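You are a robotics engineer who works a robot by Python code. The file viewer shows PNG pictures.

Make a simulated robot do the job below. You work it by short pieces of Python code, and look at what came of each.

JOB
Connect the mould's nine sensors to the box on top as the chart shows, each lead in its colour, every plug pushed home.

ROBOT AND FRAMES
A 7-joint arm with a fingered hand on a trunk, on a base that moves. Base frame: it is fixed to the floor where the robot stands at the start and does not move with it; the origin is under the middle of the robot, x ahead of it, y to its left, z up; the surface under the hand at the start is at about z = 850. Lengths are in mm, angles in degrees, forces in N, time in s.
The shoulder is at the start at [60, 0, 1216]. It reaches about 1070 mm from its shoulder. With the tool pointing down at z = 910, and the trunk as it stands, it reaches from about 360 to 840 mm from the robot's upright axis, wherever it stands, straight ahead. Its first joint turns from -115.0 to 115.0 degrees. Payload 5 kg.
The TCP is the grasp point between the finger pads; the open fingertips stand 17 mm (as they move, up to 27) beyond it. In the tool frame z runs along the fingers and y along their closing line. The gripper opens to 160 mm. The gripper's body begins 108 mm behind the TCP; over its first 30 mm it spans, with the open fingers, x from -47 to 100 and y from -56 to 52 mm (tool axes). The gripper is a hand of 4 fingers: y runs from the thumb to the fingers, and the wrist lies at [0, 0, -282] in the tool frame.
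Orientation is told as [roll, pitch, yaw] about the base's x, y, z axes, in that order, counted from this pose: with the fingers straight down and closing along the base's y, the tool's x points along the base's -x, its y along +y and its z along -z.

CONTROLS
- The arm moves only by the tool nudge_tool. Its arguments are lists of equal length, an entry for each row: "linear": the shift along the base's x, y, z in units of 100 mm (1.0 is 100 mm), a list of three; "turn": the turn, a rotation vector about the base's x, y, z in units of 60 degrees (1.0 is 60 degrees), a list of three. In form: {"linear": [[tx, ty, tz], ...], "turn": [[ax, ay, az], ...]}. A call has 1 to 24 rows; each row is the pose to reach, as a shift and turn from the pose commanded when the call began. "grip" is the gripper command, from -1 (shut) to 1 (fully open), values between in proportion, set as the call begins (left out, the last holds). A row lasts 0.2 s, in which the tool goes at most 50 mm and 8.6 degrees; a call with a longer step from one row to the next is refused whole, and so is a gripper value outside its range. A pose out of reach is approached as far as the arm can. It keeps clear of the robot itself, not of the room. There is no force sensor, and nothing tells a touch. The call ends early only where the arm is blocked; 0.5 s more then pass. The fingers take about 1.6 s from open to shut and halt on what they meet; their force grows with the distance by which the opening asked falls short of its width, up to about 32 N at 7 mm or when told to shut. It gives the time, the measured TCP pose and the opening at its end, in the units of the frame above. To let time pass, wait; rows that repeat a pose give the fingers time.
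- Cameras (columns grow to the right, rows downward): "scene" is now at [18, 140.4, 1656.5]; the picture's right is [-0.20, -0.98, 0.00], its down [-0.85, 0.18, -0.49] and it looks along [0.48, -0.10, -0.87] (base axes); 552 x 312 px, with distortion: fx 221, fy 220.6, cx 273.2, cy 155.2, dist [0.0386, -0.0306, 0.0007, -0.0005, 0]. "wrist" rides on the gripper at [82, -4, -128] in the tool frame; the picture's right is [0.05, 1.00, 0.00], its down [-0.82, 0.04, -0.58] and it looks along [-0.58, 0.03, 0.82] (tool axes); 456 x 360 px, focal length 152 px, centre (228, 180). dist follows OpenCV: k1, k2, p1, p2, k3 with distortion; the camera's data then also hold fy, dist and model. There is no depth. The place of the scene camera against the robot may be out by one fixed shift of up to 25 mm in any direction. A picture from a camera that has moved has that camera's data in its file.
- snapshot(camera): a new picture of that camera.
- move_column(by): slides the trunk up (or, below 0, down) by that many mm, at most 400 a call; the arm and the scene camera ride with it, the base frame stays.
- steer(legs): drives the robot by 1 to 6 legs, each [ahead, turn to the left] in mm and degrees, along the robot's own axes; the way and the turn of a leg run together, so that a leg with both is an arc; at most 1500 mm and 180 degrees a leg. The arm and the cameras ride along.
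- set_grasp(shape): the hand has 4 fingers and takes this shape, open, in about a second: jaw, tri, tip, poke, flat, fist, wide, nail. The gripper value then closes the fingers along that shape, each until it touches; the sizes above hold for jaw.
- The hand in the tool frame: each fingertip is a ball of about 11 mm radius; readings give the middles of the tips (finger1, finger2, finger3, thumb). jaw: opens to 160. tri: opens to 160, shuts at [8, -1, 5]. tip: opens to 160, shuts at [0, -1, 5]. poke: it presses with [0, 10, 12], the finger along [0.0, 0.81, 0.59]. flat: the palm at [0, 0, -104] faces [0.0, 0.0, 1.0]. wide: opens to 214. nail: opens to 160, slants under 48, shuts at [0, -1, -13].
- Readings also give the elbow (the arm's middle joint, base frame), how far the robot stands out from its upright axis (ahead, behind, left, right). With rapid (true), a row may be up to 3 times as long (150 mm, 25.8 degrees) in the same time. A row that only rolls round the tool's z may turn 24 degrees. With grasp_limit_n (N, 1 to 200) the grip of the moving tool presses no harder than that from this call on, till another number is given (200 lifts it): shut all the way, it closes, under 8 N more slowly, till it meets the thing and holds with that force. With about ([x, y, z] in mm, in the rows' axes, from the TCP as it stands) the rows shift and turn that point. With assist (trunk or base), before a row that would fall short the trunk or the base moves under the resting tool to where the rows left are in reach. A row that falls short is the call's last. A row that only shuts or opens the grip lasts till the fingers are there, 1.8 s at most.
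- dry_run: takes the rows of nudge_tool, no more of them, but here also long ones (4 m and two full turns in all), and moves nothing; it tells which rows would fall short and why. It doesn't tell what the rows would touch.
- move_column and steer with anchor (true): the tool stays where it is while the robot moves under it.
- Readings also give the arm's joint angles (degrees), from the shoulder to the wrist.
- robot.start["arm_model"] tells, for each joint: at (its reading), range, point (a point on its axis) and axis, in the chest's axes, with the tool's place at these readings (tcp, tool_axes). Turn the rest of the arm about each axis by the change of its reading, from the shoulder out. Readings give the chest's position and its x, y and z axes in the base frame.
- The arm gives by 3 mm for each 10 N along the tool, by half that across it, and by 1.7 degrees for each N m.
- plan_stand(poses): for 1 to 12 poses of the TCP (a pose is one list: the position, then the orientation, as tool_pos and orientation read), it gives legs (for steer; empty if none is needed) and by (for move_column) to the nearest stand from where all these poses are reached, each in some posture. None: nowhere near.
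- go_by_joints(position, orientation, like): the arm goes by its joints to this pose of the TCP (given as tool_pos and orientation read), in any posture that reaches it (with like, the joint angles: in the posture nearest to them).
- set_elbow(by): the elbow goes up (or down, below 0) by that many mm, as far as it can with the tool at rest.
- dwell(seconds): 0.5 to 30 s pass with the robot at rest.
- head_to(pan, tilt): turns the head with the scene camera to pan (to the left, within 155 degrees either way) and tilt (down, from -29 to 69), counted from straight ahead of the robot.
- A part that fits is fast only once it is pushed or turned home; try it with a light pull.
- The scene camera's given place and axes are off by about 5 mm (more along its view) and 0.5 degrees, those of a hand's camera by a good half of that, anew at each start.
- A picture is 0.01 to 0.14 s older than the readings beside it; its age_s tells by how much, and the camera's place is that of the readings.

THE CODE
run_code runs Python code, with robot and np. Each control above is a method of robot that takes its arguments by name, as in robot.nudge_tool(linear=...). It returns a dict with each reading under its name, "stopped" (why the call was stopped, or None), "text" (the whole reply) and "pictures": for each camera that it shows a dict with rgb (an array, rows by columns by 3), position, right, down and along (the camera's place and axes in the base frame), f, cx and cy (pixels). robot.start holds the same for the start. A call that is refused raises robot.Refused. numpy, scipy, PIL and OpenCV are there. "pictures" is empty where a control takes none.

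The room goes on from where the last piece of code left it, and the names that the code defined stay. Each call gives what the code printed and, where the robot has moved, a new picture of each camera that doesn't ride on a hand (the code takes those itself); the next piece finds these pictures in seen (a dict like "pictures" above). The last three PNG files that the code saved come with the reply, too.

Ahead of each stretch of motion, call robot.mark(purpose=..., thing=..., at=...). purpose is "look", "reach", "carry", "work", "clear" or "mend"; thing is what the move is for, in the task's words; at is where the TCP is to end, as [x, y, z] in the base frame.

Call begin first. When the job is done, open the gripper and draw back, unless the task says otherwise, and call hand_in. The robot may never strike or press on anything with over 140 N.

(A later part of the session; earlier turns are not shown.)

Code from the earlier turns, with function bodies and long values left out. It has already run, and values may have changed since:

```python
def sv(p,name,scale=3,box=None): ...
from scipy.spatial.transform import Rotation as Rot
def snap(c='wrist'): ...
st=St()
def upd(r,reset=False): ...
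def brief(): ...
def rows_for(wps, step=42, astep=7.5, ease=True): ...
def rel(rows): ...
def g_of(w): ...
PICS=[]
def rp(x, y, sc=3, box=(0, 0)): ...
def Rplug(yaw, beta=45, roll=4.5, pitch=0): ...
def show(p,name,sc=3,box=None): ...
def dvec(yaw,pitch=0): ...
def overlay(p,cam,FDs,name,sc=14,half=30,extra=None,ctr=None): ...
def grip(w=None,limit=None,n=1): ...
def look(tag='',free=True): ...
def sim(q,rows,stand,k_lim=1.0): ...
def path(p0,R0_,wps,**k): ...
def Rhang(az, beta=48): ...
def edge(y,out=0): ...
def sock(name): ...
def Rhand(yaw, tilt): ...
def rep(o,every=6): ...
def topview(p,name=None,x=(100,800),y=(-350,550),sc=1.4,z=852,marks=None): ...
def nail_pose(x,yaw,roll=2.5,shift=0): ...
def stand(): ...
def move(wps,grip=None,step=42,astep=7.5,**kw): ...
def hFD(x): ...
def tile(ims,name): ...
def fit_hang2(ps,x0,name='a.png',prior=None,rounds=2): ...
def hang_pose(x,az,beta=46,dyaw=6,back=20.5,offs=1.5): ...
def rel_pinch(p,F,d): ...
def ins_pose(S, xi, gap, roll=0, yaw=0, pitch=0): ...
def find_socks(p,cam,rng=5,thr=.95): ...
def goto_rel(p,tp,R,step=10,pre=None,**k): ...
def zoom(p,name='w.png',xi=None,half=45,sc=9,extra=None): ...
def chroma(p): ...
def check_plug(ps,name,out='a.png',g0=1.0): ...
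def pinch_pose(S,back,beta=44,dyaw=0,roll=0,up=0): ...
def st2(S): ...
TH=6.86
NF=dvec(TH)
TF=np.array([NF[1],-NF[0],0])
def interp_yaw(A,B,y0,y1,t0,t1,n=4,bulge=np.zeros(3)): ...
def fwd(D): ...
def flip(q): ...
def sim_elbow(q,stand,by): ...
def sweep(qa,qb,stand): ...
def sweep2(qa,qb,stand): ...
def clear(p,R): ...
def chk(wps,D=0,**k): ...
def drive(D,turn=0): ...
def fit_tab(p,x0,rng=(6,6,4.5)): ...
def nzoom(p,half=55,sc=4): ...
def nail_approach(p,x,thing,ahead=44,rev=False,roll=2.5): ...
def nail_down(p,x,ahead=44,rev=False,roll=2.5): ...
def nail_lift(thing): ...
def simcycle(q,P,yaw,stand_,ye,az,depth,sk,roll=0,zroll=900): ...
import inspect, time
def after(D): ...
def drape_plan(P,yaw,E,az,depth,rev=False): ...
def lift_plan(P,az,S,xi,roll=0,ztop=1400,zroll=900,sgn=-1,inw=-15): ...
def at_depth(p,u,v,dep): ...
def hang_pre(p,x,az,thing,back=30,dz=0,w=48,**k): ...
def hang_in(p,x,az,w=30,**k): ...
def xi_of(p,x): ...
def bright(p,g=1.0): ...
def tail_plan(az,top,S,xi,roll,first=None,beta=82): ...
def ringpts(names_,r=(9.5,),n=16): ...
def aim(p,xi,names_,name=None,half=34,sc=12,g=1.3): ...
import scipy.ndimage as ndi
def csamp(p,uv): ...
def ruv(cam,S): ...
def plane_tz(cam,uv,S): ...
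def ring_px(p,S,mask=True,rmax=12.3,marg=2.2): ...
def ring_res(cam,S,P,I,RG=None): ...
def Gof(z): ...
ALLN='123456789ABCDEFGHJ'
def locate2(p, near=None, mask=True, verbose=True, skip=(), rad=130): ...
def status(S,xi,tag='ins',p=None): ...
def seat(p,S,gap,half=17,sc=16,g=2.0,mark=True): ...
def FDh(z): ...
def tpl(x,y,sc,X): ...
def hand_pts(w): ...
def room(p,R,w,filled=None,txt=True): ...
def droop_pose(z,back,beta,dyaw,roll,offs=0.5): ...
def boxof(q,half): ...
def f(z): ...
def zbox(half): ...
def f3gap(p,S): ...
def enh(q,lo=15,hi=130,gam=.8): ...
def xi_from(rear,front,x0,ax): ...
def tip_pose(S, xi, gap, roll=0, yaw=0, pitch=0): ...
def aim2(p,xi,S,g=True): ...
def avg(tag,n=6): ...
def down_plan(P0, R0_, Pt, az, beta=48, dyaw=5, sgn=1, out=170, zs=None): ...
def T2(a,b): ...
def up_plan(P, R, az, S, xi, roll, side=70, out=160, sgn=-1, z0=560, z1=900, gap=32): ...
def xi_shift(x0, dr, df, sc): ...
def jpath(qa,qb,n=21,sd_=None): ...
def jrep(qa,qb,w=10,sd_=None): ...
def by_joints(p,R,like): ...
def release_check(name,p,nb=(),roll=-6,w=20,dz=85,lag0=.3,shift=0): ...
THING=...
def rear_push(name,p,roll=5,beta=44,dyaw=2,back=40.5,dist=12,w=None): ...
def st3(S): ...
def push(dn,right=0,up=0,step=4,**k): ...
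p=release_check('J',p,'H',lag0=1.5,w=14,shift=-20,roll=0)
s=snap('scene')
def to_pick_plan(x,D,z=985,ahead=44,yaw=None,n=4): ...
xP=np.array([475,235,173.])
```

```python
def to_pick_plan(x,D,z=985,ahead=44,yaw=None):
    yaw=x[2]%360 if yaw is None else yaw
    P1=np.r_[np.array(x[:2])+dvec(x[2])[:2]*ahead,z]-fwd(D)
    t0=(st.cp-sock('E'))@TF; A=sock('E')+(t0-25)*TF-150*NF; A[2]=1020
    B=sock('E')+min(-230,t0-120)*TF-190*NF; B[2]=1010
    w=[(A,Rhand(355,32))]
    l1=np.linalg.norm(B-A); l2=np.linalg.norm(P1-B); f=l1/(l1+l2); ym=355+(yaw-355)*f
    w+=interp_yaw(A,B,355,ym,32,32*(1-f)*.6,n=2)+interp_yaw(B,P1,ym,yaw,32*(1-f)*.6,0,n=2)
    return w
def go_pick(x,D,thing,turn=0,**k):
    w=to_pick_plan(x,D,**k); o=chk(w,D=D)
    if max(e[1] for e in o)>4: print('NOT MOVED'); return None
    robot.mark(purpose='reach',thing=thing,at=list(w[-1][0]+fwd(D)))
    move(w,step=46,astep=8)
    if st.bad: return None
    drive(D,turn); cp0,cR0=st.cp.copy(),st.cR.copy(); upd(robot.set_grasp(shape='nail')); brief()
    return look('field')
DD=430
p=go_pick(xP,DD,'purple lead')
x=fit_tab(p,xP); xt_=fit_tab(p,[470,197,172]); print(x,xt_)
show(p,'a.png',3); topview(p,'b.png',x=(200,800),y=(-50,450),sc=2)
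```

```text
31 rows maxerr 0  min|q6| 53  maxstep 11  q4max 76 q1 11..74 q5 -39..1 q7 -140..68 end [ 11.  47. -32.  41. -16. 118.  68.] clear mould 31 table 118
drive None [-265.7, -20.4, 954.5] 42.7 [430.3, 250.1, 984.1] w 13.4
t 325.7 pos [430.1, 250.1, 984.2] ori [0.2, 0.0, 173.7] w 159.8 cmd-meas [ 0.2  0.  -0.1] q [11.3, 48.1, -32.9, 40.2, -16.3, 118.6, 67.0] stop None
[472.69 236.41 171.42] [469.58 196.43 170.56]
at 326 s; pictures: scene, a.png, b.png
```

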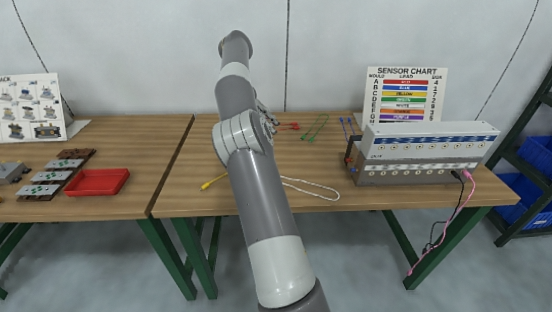

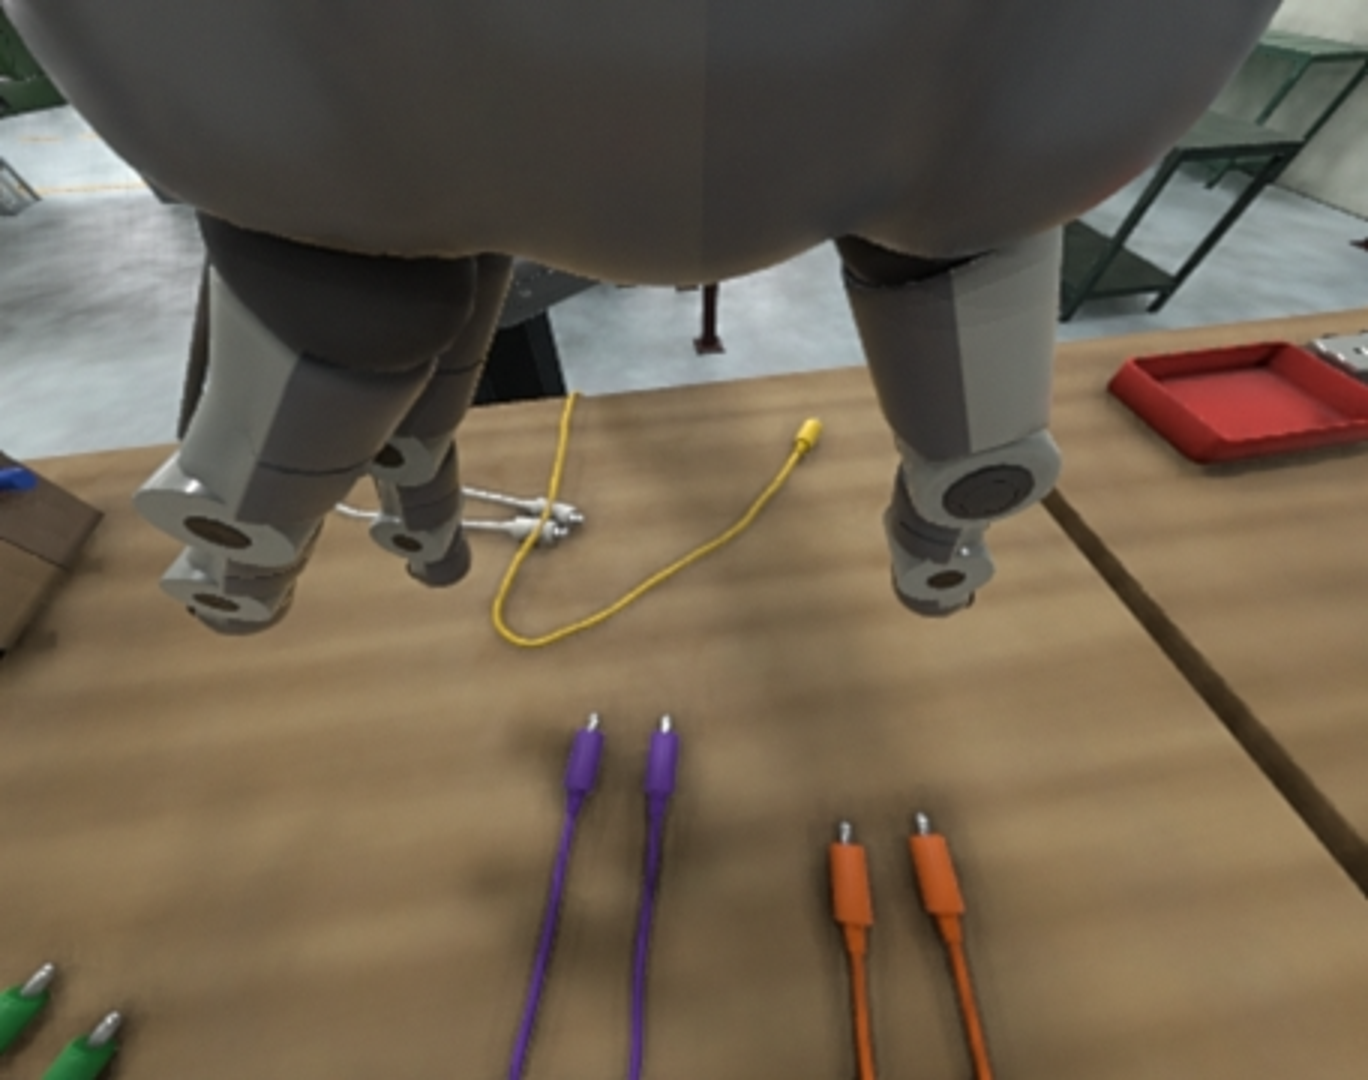

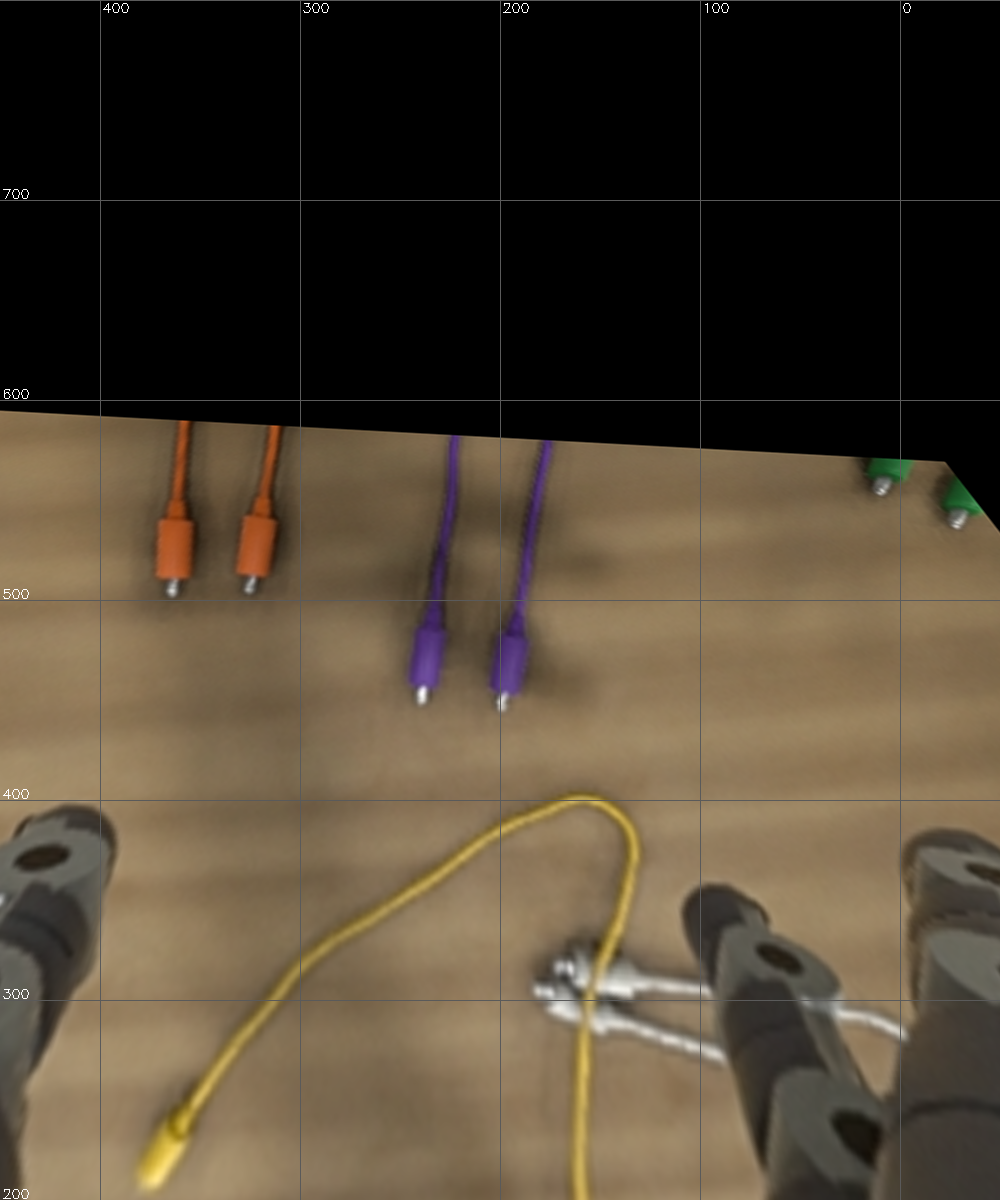

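```python
def nail_pick(p,x,thing,ahead=44,rev=False,roll=2.5):
    p,x=nail_approach(p,x,thing,ahead,rev,roll); a=p
    p=nail_down(p,x,ahead,rev,roll); 
    xd=fit_tab(p,x,(2,1.5,4.5)); print('plug now',xd)
    if np.linalg.norm(xd[:2]-x[:2])>5: print('PLUG MOVED'); tile([nzoom(a),nzoom(p)],'a.png'); return None
    p1,p2=nail_lift(thing); tile([nzoom(q) for q in (a,p,p1,p2)],'a.png'); return p2
p=nail_pick(p,x,'purple lead'); brief()
```

```text
plug [473.32 235.81 171.99] w 44.3
at [ 0.66 -1.24  2.38] lag [-0.66  1.24 -3.88] [[30.1, 124.6, -15.5], [0.4, 23.8, -11.9], [-30.4, 123.0, -12.9], [-0.1, -27.4, -14.0]] dR [0.03 0.15 0.09]
plug now [473.34 236.52 172.34]
w 10.4 8.9 [[30.6, 110.2, -2.7], [-0.6, 13.5, -11.1], [-29.7, 108.6, -3.1], [-0.9, -18.5, -13.9]]
t 332.7 pos [474.7, 233.1, 872.9] ori [2.4, -0.1, 172.1] w 8.9 cmd-meas [-0.81 -0.52 -0.96] q [14.0, 57.5, -32.2, 39.6, -9.7, 107.3, 72.6] stop None
at 333 s; pictures: scene, a.png
```

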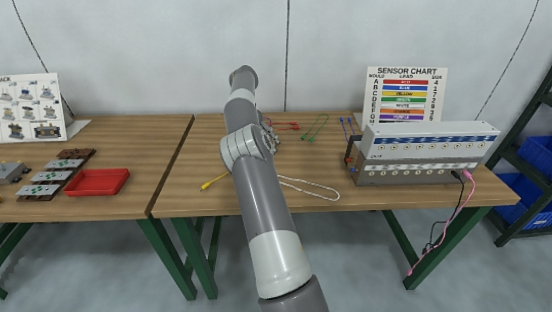

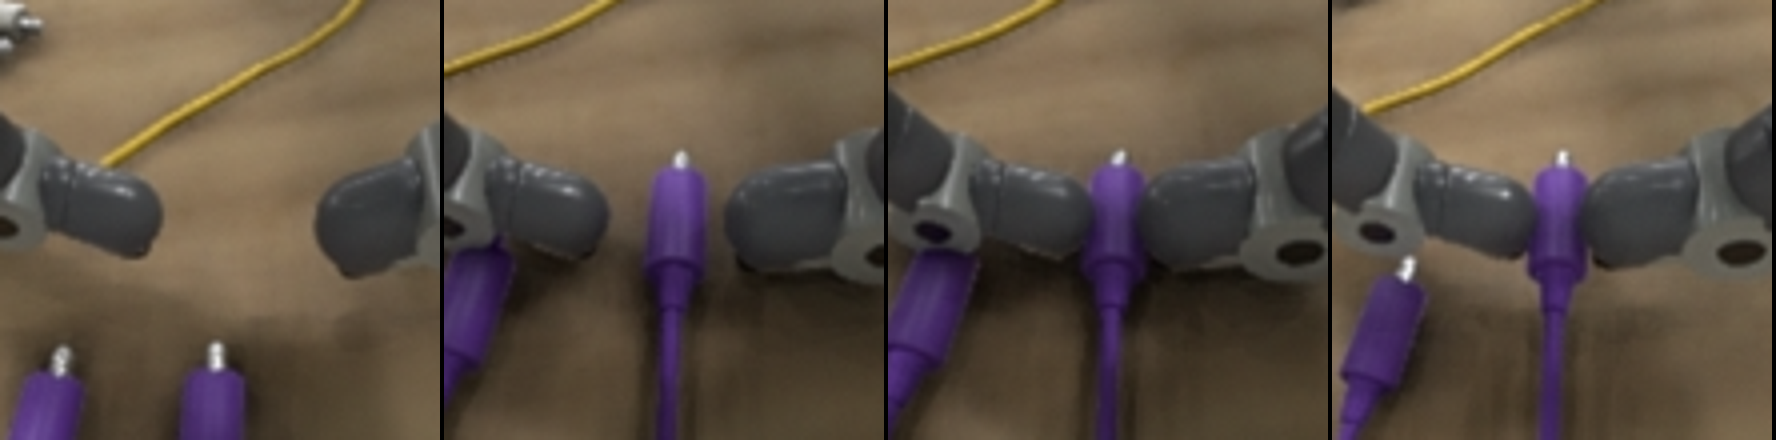

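```python
XI0=np.array([-1.3,-.7,7.6,49,5.7])
def lift_plan(P,R1,az,S,xi,roll,zroll=860,sgn=-1,b1=58,ztop=1470,inw=20):
    a=dvec(az); zt=R1[:,2]; E=np.r_[edge(P[1]),0]
    A=P-45*a+[0,0,90]; A2=E-115*a; A2[2]=zroll; B=E-70*a; B[2]=zroll+320
    w=[(A,R1),(A2,R1)]; R2=Rot.from_rotvec(zt*np.radians(sgn*180)).as_matrix()@R1; R3=Rplug(az,b1,0); rv=Rot.from_matrix(R3@R2.T).as_rotvec()
    for s in (.33,.66,1): w.append((A2+(B-A2)*s,Rot.from_rotvec(rv*s).as_matrix()@Rot.from_rotvec(zt*np.radians(sgn*180*s)).as_matrix()@R1))
    top=E+inw*a; top[2]=ztop; w.append((top,Rplug(az,86,0),32))
    return w
def carry_plan(P,S,xi,roll,side=110):
    t0=(P-S)@TF; Q0=S+(t0*.45-side*.55)*TF-135*NF; Q0[2]=P[2]-25; Q=S-150*NF-side*TF; Q[2]=1230
    Q2=S-135*NF-side*.8*TF; Q2[2]=1010; p1,R1=ins_pose(S,xi,80,roll)
    return [(Q0,Rplug(12,80,0),36),(Q,Rplug(TH,66,0),32),(Q2,Rplug(TH+3,52,roll*.6),30),(p1-22*TF+[0,0,16],R1,20),(*ins_pose(S,xi,30,roll),16)]
def cycle(w1,D,yaw,ye,az,sk,depth=285,verbose=True,**k):
    o=sim(st.r['joint angles'],rows_for(w1),stand()); sd_=after(D); P=w1[-1][0]+fwd(D)
    w=drape_plan(P,yaw,edge(ye),az,depth); o1=sim(o[-1][0],path(P,w1[-1][1],w),sd_)
    Pg=np.r_[edge(ye),850-depth-15]; Rg_=Rot.from_rotvec(dvec(az)*np.radians(5.5)).as_matrix()@Rhang(az,48)
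    w2=[(Pg,Rg_)]+lift_plan(Pg,Rg_,az,sock(sk),XI0,-12,**k); o2=sim(o1[-1][0],path(*w[-1],w2),sd_)
    w3=carry_plan(w2[-1][0],sock(sk),XI0,-12); o3=sim(o2[-1][0],path(*w2[-1][:2],w3),sd_)
    Q=np.array([e[0] for e in o2+o3])
    print(D,ye,az,'err',[int(max(e[1] for e in oo)) for oo in (o,o1,o2,o3)],'q4min %d q7min %d'%(Q[:,3].min(),Q[:,6].min()),'hang',o1[-1][0].round(0),'top',o2[-1][0].round(0),'end',o3[-1][0].round(0))
for D in (-370,-420):
  for ye,az in ((250,25),(250,32),(60,20),(60,26)):
    P1=np.r_[edge(ye),1000]-fwd(D)+[-20,-70,0] if ye>100 else np.array([455,270,1000.])
    w1=[(st.cp+[0,0,50],st.cR),(P1,Rhand(190,0))]; cycle(w1,D,190,ye,az,'G')
```

```text
-370 250 25 err [18, 0, 0, 2] q4min 37 q7min -172 hang [-14.  67. -19.  91.  25. -29. 110.] top [ -1.  27.  -1.  38. -42.  40. -71.] end [  79.   31.   17.   91.   34.   21. -172.]
-370 250 32 err [18, 0, 0, 1] q4min 40 q7min -172 hang [  5.  65.   2.  93.  22. -35.  90.] top [ 13.  25.  21.  41. -44.  36. -77.] end [  79.   31.   17.   91.   34.   21. -172.]
-370 60 20 err [5, 597, 604, 474] q4min 2 q7min -172 hang [ 41. 128.   3.   2. -71. 164. -39.] top [  16.   53.    5.    2.  -60.  132. -136.] end [  56.   94.    5.    2.  -88.  163. -172.]
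-370 60 26 err [5, 585, 599, 477] q4min 2 q7min -172 hang [ 39. 131.  14.   2. -71. 164. -52.] top [  16.   53.   14.    2.  -61.  132. -144.] end [  56.   94.    5.    2.  -88.  163. -172.]
-420 250 25 err [50, 605, 608, 0] q4min 2 q7min -172 hang [ 12. 121. -22.   2. -70. 164.  41.] top [  1.  41.   7.  15. -47.  47. -79.] end [  64.   33.    3.   86.   40.   24. -172.]
-420 250 32 err [50, 617, 618, 483] q4min 2 q7min -172 hang [ 12. 123. -12.   2. -69. 164.  23.] top [  5.  44.  19.   9. -43.  48. -91.] end [  52.   94.    9.    2.  -88.  159. -172.]
-420 60 20 err [5, 607, 611, 488] q4min 2 q7min -172 hang [ 33. 127.  -1.   2. -72. 164. -18.] top [  12.   54.   10.    2.  -54.  104. -123.] end [  52.   94.    9.    2.  -88.  159. -172.]
-420 60 26 err [5, 601, 606, 495] q4min 2 q7min -172 hang [ 31. 129.  10.   2. -71. 164. -31.] top [  12.   53.   20.    2.  -54.  104. -131.] end [  52.   94.    9.    2.  -88.  159. -172.]
at 333 s; pictures: none, as the robot has not moved
```

```python
def drape_plan(P,yaw,E,az,depth,t0=-18):
    yf=az+180; a=dvec(az); E=np.r_[E,850.]
    B=E-88*a+[0,0,65]
    w=interp_yaw(P,B,yaw,yf,t0,-22,n=2)
    w.append((E-80*a+[0,0,-50],Rhand(yf,-42))); w.append((E-24*a+[0,0,-depth],Rhand(yf,-50)))
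    return w
for D in (-380,-420,-460):
  for ye,az in ((245,25),(245,32)):
    P1=np.r_[edge(ye),975]-fwd(D)+[-60,-80,0]
    w1=[(st.cp+[-5,3,45],Rhand(174,-4)),(P1,Rhand(195,-18))]; print(P1.round(0),end=' '); cycle(w1,D,195,ye,az,'G')
```

```text
[362. 423. 975.] -380 245 25 err [0, 0, 0, 0] q4min 34 q7min -172 hang [-13.  67. -19.  89.  23. -24. 109.] top [  1.  29.   1.  34. -43.  41. -73.] end [  76.   31.   14.   90.   35.   22. -172.]
[362. 423. 975.] -380 245 32 err [0, 0, 0, 0] q4min 37 q7min -172 hang [  5.  64.   2.  91.  21. -30.  88.] top [ 14.  28.  23.  38. -45.  38. -79.] end [  76.   31.   14.   90.   35.   22. -172.]
[392. 450. 975.] -420 245 25 err [0, 0, 10, 472] q4min 2 q7min -172 hang [-13.  71. -20.  80.  23. -18. 106.] top [  1.  43.   8.  11. -46.  49. -82.] end [  52.   94.    9.    2.  -88.  159. -172.]
[392. 450. 975.] -420 245 32 err [0, 0, 6, 500] q4min 2 q7min -172 hang [  3.  68.  -0.  82.  22. -23.  86.] top [  6.  43.  25.  11. -48.  48. -90.] end [  52.   94.    9.    2.  -88.  159. -172.]
[421. 477. 975.] -460 245 25 err [0, 0, 34, 450] q4min 2 q7min -172 hang [-13.  75. -23.  70.  23. -10. 105.] top [  2.  47.  10.   8. -47.  44. -80.] end [  48.   94.   13.    2.  -86.  154. -172.]
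[421. 477. 975.] -460 245 32 err [0, 0, 33, 469] q4min 2 q7min -172 hang [  1.  72.  -4.  71.  23. -16.  84.] top [  6.  46.  24.  11. -47.  43. -89.] end [  48.   94.   13.    2.  -86.  154. -172.]
at 333 s; pictures: none, as the robot has not moved
```

```python
def do_drape(w1,D,yaw,ye,az,thing,depth=285,turn=0):
    E=edge(ye); robot.mark(purpose='carry',thing=thing,at=list(np.r_[E,850-depth]-24*dvec(az)))
    move(w1,hold=True,grasp_limit_n=12)
    if st.bad: return
    drive(D,turn)
    if st.r['width']<4 or st.r['stopped']: print('PROBLEM'); return
    w=drape_plan(st.cp,yaw,E,az,depth); o=chk(w)
    if max(e[1] for e in o)>4: print('NOT MOVED'); return
    move(w,step=36,hold=True); brief()
    p=look('drape'); show(p,'a.png',1.5); s=snap('scene'); topview(s,'b.png',x=(50,850),y=(-150,550),sc=1.2); return p
AZ=28; YE=245; D=-385
P1=np.r_[edge(YE),975]-fwd(D)+[-60,-80,0]
w1=[(st.cp+[-5,3,45],Rhand(174,-4),20),(P1,Rhand(195,-18))]; cycle(w1,D,195,YE,AZ,'G')
p=do_drape(w1,D,195,YE,AZ,'purple lead')
```

```text
-385 245 28 err [0, 0, 0, 0] q4min 33 q7min -172 hang [ -6.  66. -10.  89.  22. -26. 100.] top [  6.  29.  11.  33. -44.  41. -76.] end [  74.   31.   13.   90.   36.   22. -172.]
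drive None [-540.7, -280.8, 955.1] 43.8 [82.5, 178.0, 974.3] w 5.3
11 rows maxerr 0  min|q6| 3  maxstep 18  q4max 104 q1 -17..-5 q5 -5..22 q7 77..101 end [ -5.  65. -11.  91.  22. -28. 101.] clear mould 272 table 4
t 340.9 pos [123.8, 236.8, 563.2] ori [-0.2, 50.0, -152.1] w 4.7 cmd-meas [-1.9  -3.07  1.8 ] q [-4.6, 65.3, -9.6, 90.2, 23.3, -27.7, 99.5] stop None
at 341 s; pictures: scene, a.png, b.png
```

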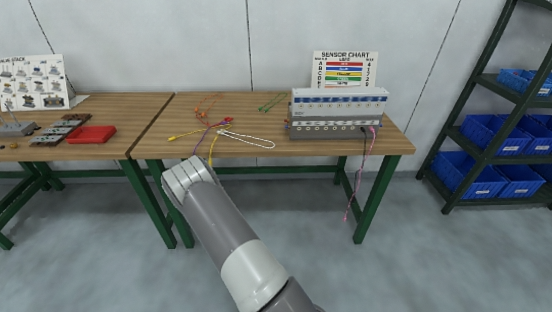

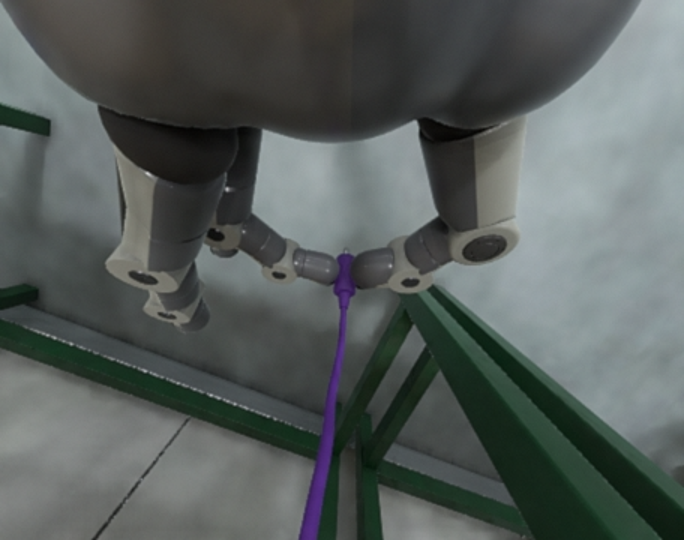

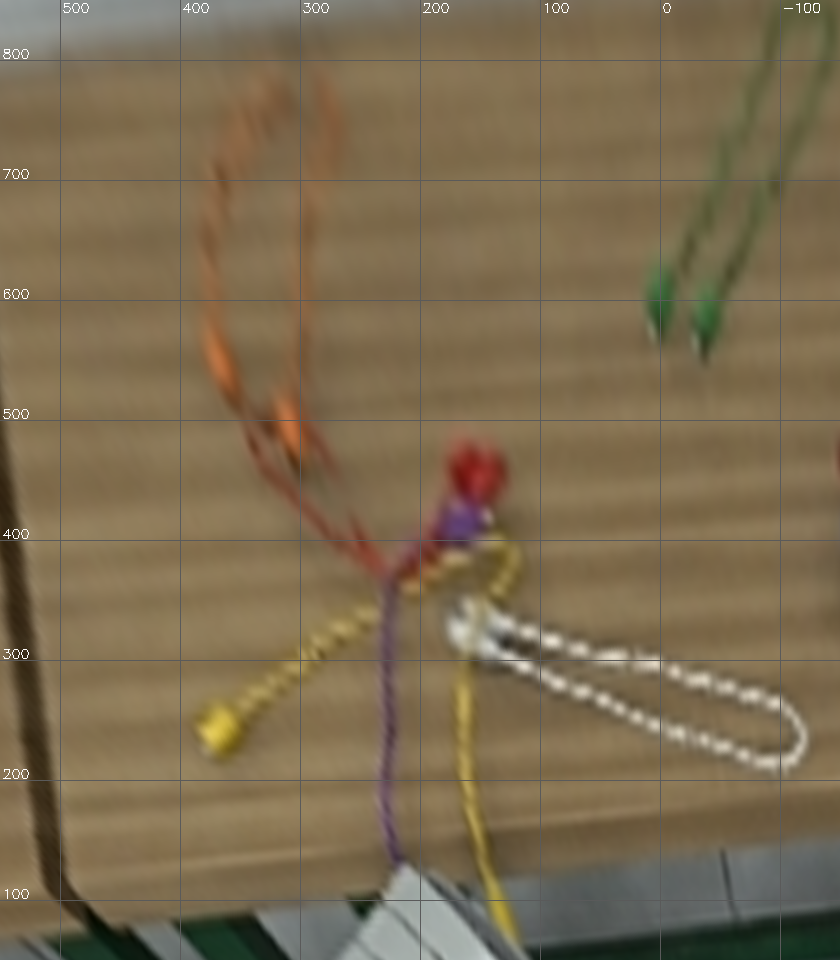

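```python
def held(): t=st.r['fingertips']; return np.linalg.norm(np.array(t[1])-np.array(t[3]))>26
def run_rows(rows,grip=None,hold=False,**kw):
    while rows:
        n=0
        while n<min(24,len(rows)) and np.degrees(Rot.from_matrix(rows[n][1]@st.cR.T).magnitude())<172: n+=1
        ch,rows=rows[:n],rows[n:]
        lin,tr=rel(ch)
        a=dict(linear=lin,turn=tr,**kw)
        if grip is not None: a['grip']=grip
        r=robot.nudge_tool(**a); upd(r)
        st.cp,st.cR=ch[-1][0].copy(),ch[-1][1].copy()
        grip=None
        if r['stopped'] or np.linalg.norm(st.cp-st.p)>15:
            print('STOPPED',r['stopped']); print(r['text']); upd(r,True); st.bad=True; return r
        if hold and not held(): print('LOST',r['width'],r['fingertips']); st.bad=True; return r
    st.bad=False
    return r
print(st.r['fingertips'])
robot.mark(purpose='clear',thing='purple lead',at=list(st.cp))
upd(robot.set_grasp(shape='tip')); time.sleep(1.5)
```

```text
[[30.0, 94.9, 3.3], [0.0, 12.2, -12.0], [-30.1, 94.0, 4.4], [0.6, -17.8, -12.8]]
at 342 s; pictures: scene
```

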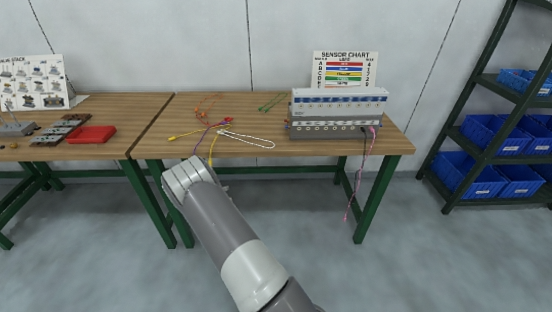

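```python
def still(tag,n=3,dt=.2):
    a=look(tag); time.sleep(dt); p=avg(tag,n); PICS.remove(a) if False else None
    d=np.abs(ndi.gaussian_filter(a['rgb'].astype(float).mean(2)/a['rgb'].mean()-p['rgb'].astype(float).mean(2)/p['rgb'].mean(),1)); print('motion',round(d.max(),2)); return p
p1=still('hang'); show(p1,'a.png',2)
s=snap('scene'); sv(s,'b.png',9,(160,90,290,190))
```

```text
motion 0.02
at 343 s; pictures: a.png, b.png
```

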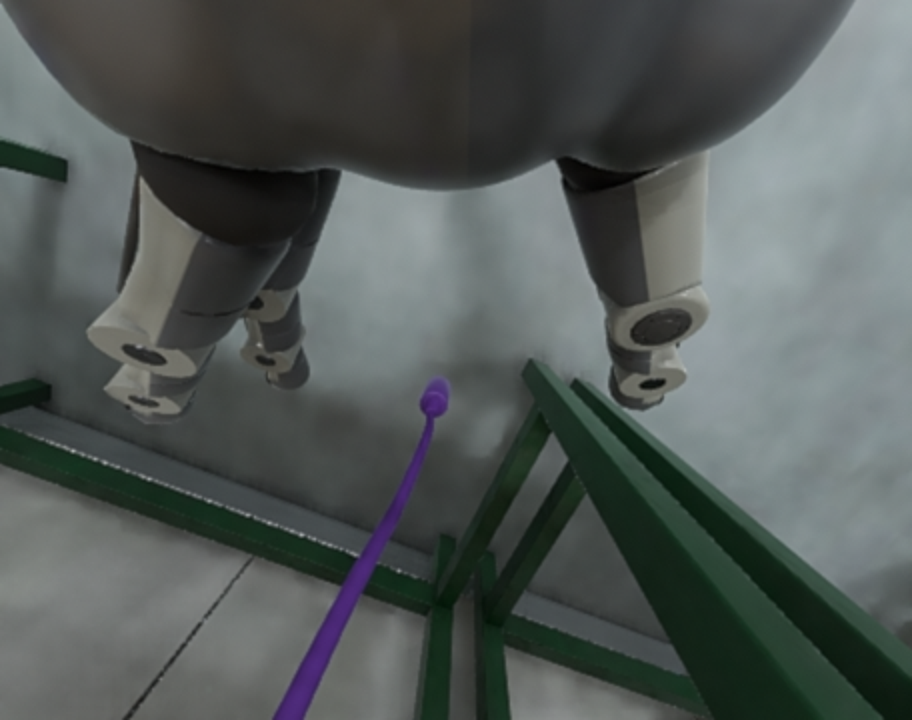

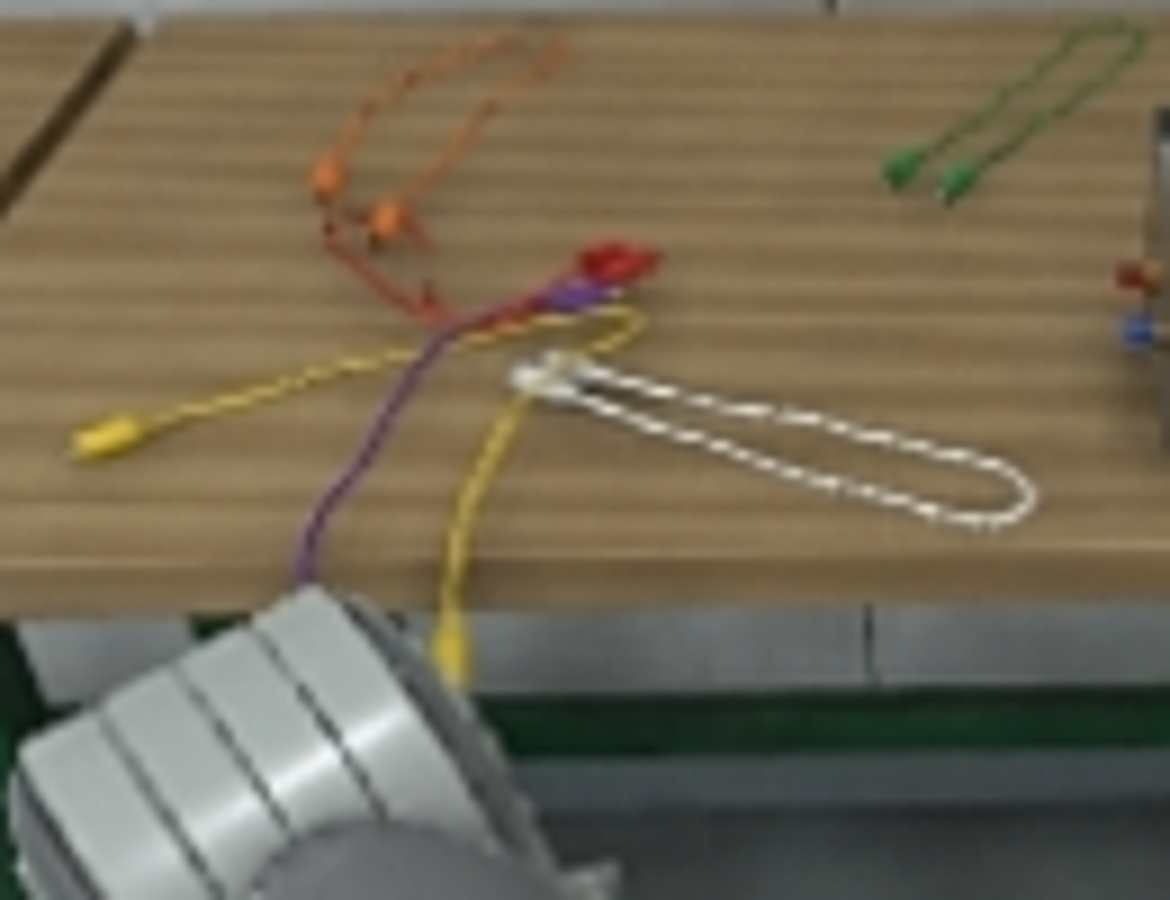

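```python
def pf(p,x0,name='c.png',ps=None):
    return fit_hang2(ps or [p],x0,name,prior=(np.array(x0,float),np.array([30,30,30,4,4])))[:2]
def regrasp(p1,px,dep,az,thing,beta=48,out=70,sc=2):
    c=at_depth(p1,*rp(*px,sc),dep); x1,r=pf(p1,[*c,0,0]); print('view1',x1,round(r,1))
    p2=hang_pre(p1,np.r_[x1[:3],x1[3:]*.5],az,thing,back=out,dz=-6,w=30,beta=beta,dyaw=5.5); p2=avg('pre',3)
    x2,r=pf(p2,x1); print('view2',x2,round(r,1))
    x12,r=pf(p2,x2,ps=[p1,p2]); print('both ',x12,round(r,1))
    return p2,x1,x2,x12
p2,x1,x2,x12=regrasp(p1,(435,398),160,AZ,'purple lead')
tile([overlay(enh(q,5,170),q['cam'],[hFD(x_)],None,sc=12,half=18) for q,x_ in ((p1,x1),(p2,x2),(p1,x12),(p2,x12))],'a.png')
```

```text
view1 [143.55 235.44 552.58  -0.35  -0.17] 3.2
view2 [146.68 236.03 551.25   2.44   1.98] 2.5
both  [145.54 236.11 551.56   4.14   2.32] 3.1
at 346 s; pictures: scene, c.png, a.png
```

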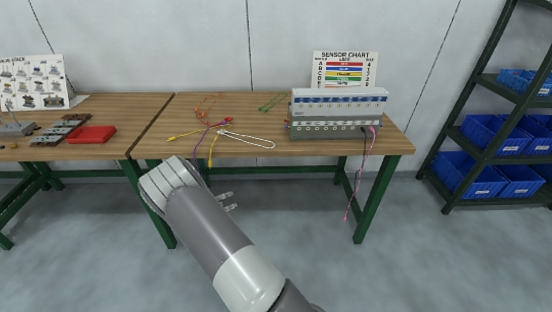

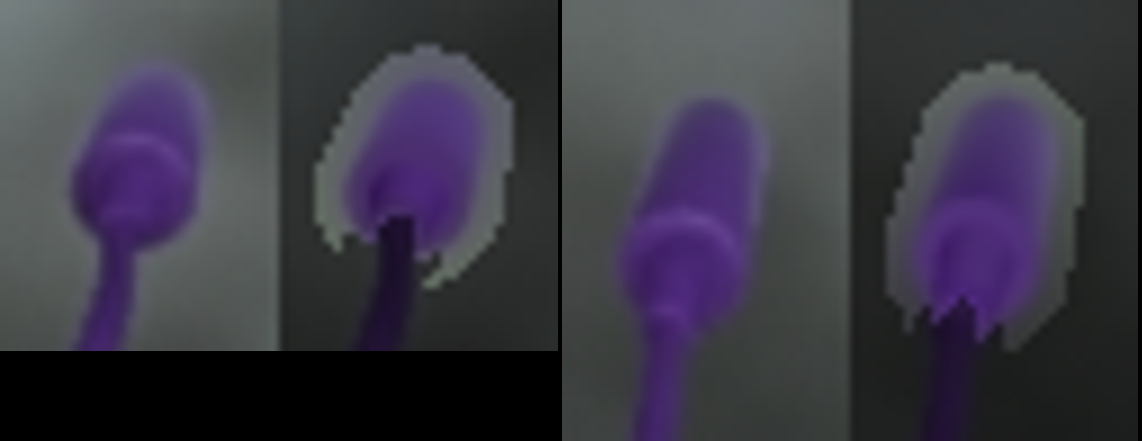

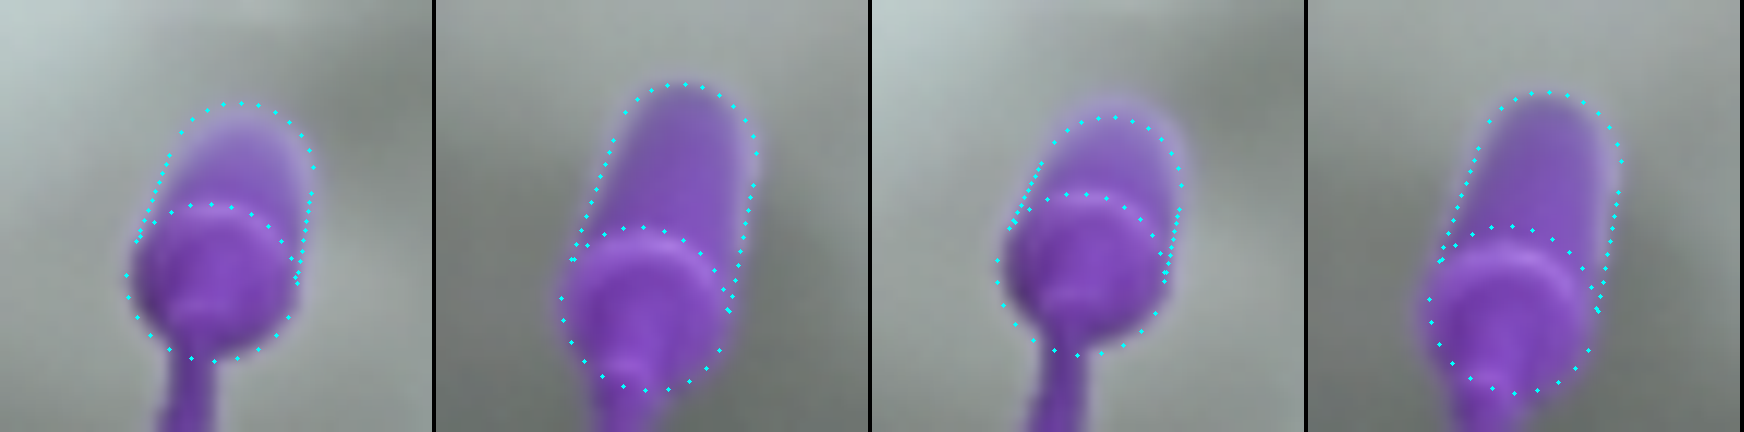

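```python
def along_ray(p,x,z):
    o=p['cam']['position']; return np.r_[o+(x[:3]-o)*(z-o[2])/(x[2]-o[2]),x[3:]]
xg=along_ray(p2,x2,556); xg[3:]=[1.5,1.2]; print(xg)
HG=dict(beta=48.5,dyaw=6,back=23,offs=.7)
gp,gR=hang_pose(xg,AZ,**HG); off=st.cp-p2['meas']
move([(gp+off-20*dvec(AZ)+[0,0,-2],gR,18),(gp+off,gR,7)])
p3=avg('in',3); x3,r=fit_hang2([p3],xg,'c.png',prior=(xg,np.array([30,30,.3,4,4])))[:2]; print(x3,r,rel_pinch(p3,*hFD(x3)),'free',pf(p3,x3)[0])
tile([zoom(enh(p3,5,170),None,xi_of(p3,x3),half=20,sc=14),zoom(enh(p3,5,170),None,None,half=20,sc=14)],'a.png')
```

```text
[143.81 235.06 556.     1.5    1.2 ]
[141.98 235.67 555.96  -1.37   0.99] 3.3164545486970276 {'back': np.float64(22.7), 'pinch_left': np.float64(0.7), 'pinch_up': np.float64(1.1), 'beta': np.float64(45.8), 'dyaw': np.float64(7.1)} free [142.36 235.78 553.2   -4.48   1.46]
at 347 s; pictures: scene, c.png, a.png
```

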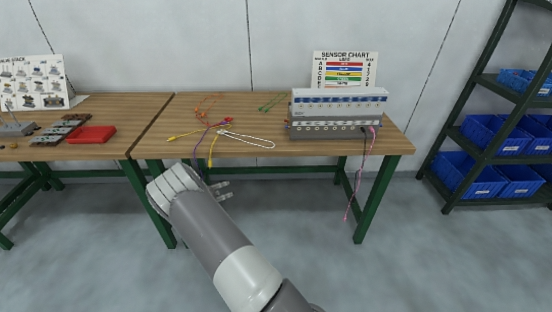

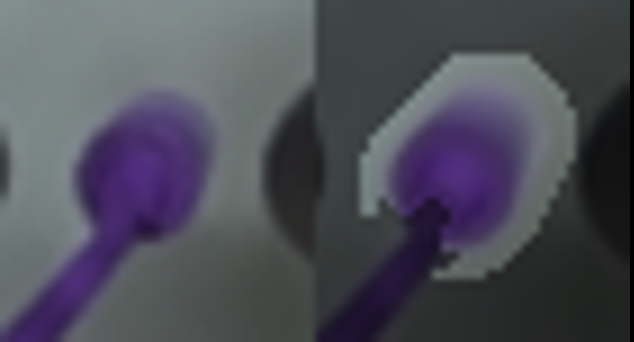

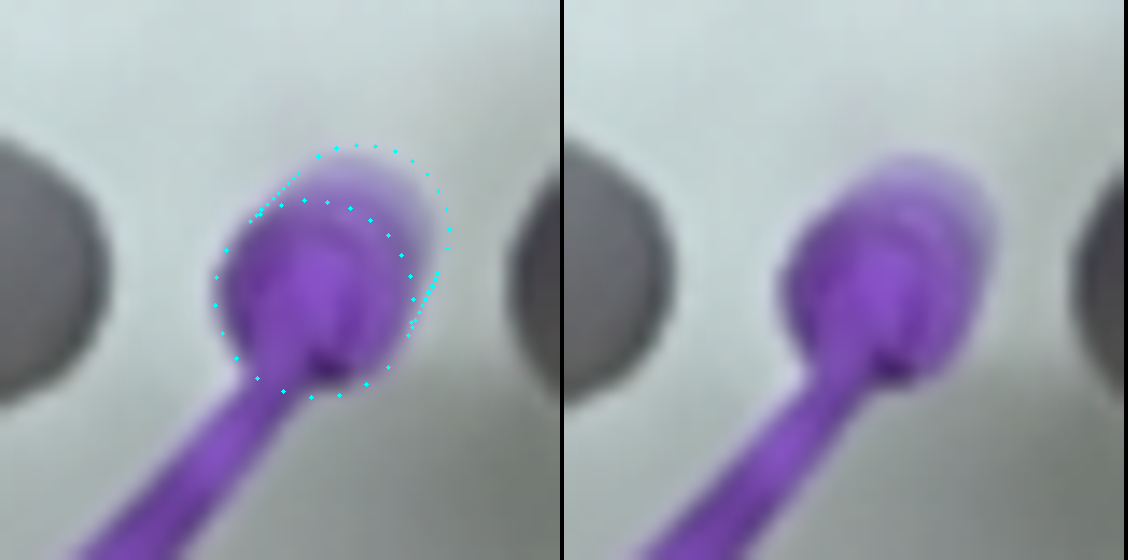

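```python
x0=xi_shift(xi_of(p3,x3),(0,-3),(-9,6),14); print(x0)
grip(limit=200); p4=look('shut'); print(p4['tips'],st.r['width'])
S=sock('G'); RL=-12
w2=lift_plan(st.cp,st.cR,AZ,S,x0,RL); o=chk(w2); chk(w2[:5])
tile([zoom(enh(p4,5,170),None,x0,half=18,sc=14),zoom(enh(p4,5,170),None,None,half=18,sc=14)],'c.png')
if held() and max(e[1] for e in o)<4:
    robot.mark(purpose='carry',thing='purple lead',at=list(ins_pose(S,x0,30,RL)[0]))
    move(w2[:5],hold=True); brief()
    p=avg('up',2); show(p,'a.png',2); show(p,'b.png',9,(165,235,295,345))
```

```text
[-1.05 -1.64  8.18 47.48  5.54]
[[29.4, 120.1, -10.5], [0.0, 12.4, 6.9], [-30.0, 120.5, -9.3], [0.8, -18.7, 3.2]] 10.5
43 rows maxerr 0  min|q6| 1  maxstep 9  q4max 111 q1 -39..-4 q5 -29..25 q7 -82..91 end [ -4.  25. -14.  41. -21.  34. -82.] clear mould 261 table 10
33 rows maxerr 0  min|q6| 1  maxstep 9  q4max 111 q1 -39..-11 q5 -29..25 q7 -74..91 end [-12.   9. -17.  88. -26.  32. -74.] clear mould 261 table 10
t 357.2 pos [83.0, 198.4, 1180.2] ori [-0.1, -57.8, 28.1] w 11.0 cmd-meas [-0.04 -0.43 -0.2 ] q [-9.1, 8.9, -13.3, 87.1, -27.2, 33.0, -73.8] stop None
at 358 s; pictures: scene, c.png, a.png, b.png
```

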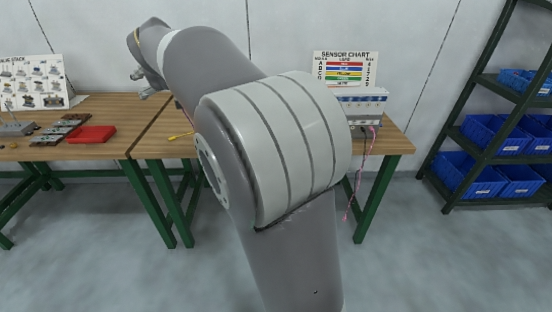

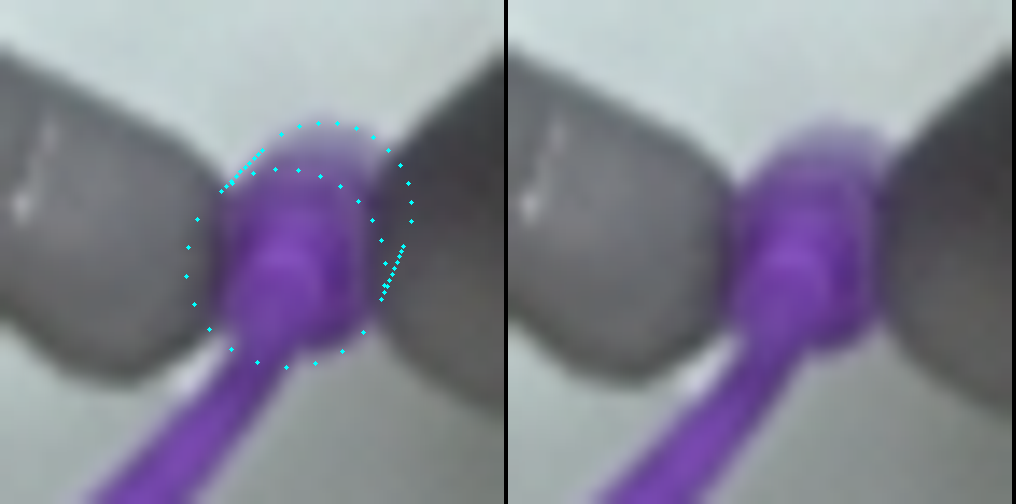

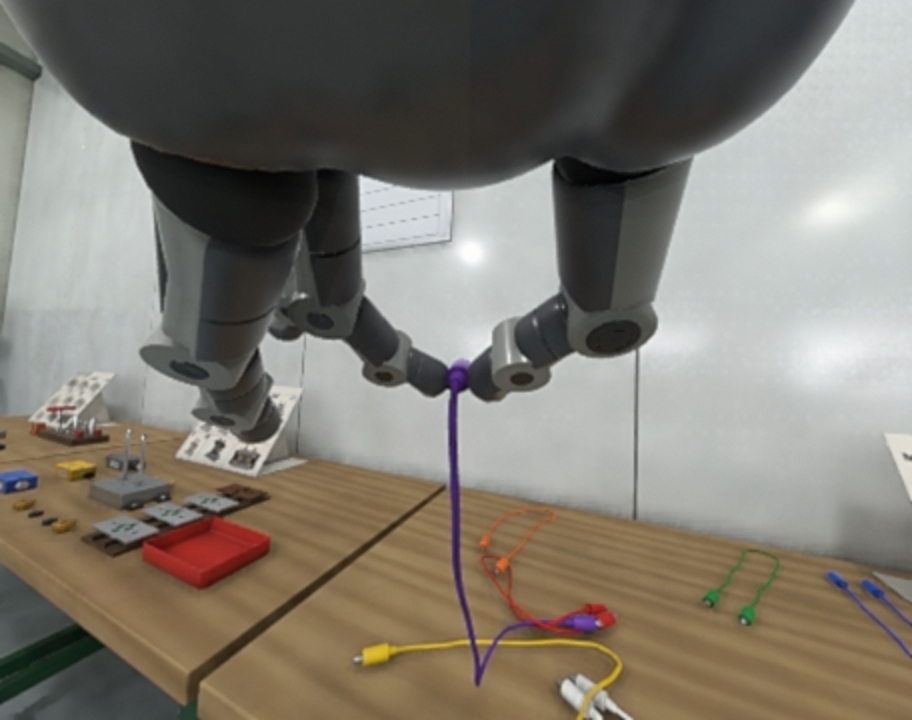

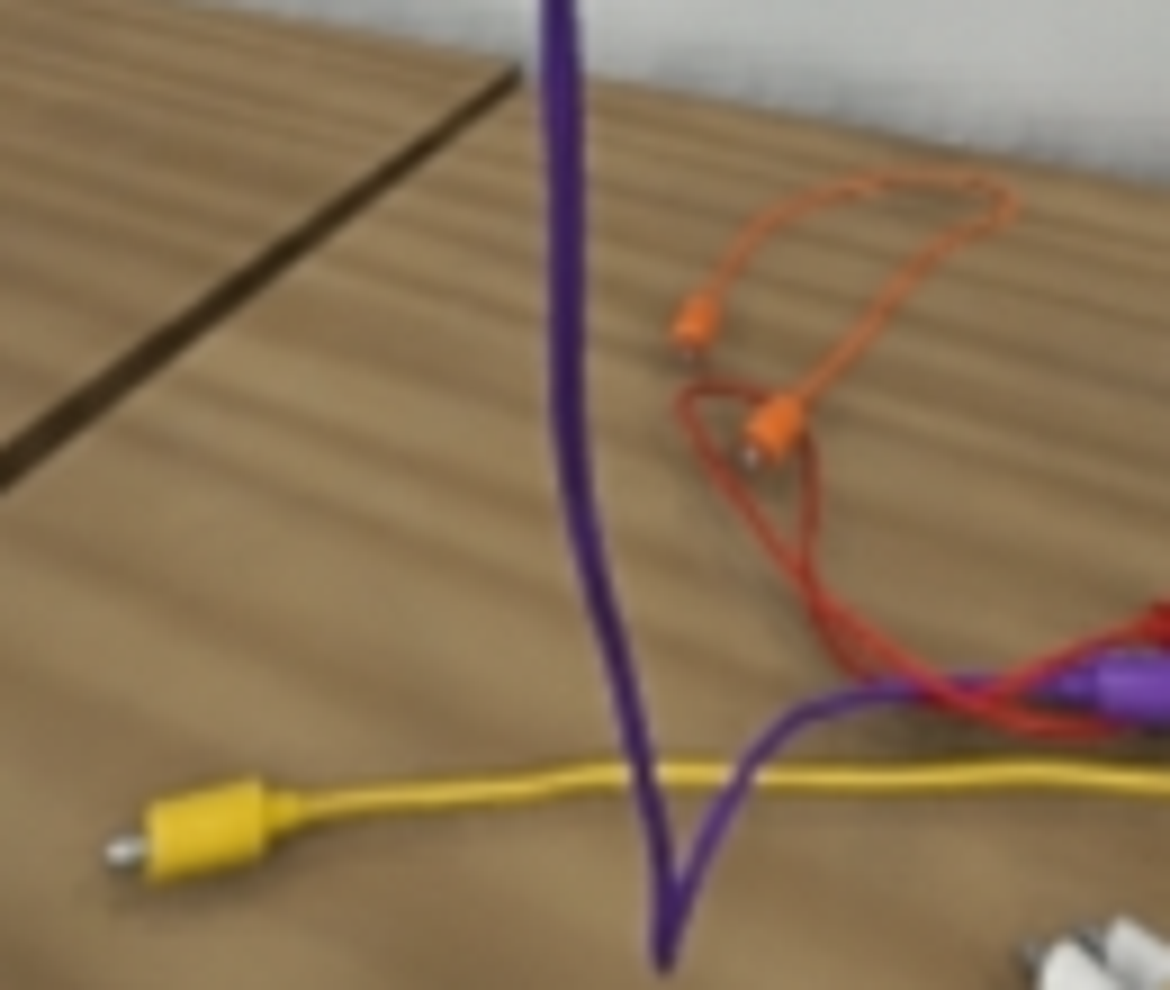

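```python
w=[(st.cp+[50,15,130],Rplug(AZ,72,0),28),([200,235,1465],Rplug(AZ-2,88,0),20),([215,130,1490],Rplug(22,88,0),20),([200,10,1490],Rplug(17,86,0),22)]
o=chk(w); print(min(e[0][3] for e in o))
if max(e[1] for e in o)<3 and min(e[0][3] for e in o)>18:
    move(w,hold=True); brief(); pt=avg('top',3)
    s=snap('scene'); sv(s,'b.png',8,(150,60,300,180))
```

```text
27 rows maxerr 0  min|q6| 28  maxstep 7  q4max 85 q1 -9..16 q5 -28..-13 q7 -91..-73 end [ 16.  10.  -9.  58. -13.  30. -91.] clear mould 368 table 339
34.83286980321838
t 366.6 pos [201.5, 9.7, 1489.6] ori [-0.4, -85.9, 17.3] w 11.0 cmd-meas [-1.5  0.3  0.4] q [17.2, 10.6, -7.1, 57.8, -13.2, 30.1, -91.2] stop None
at 367 s; pictures: scene, b.png
```

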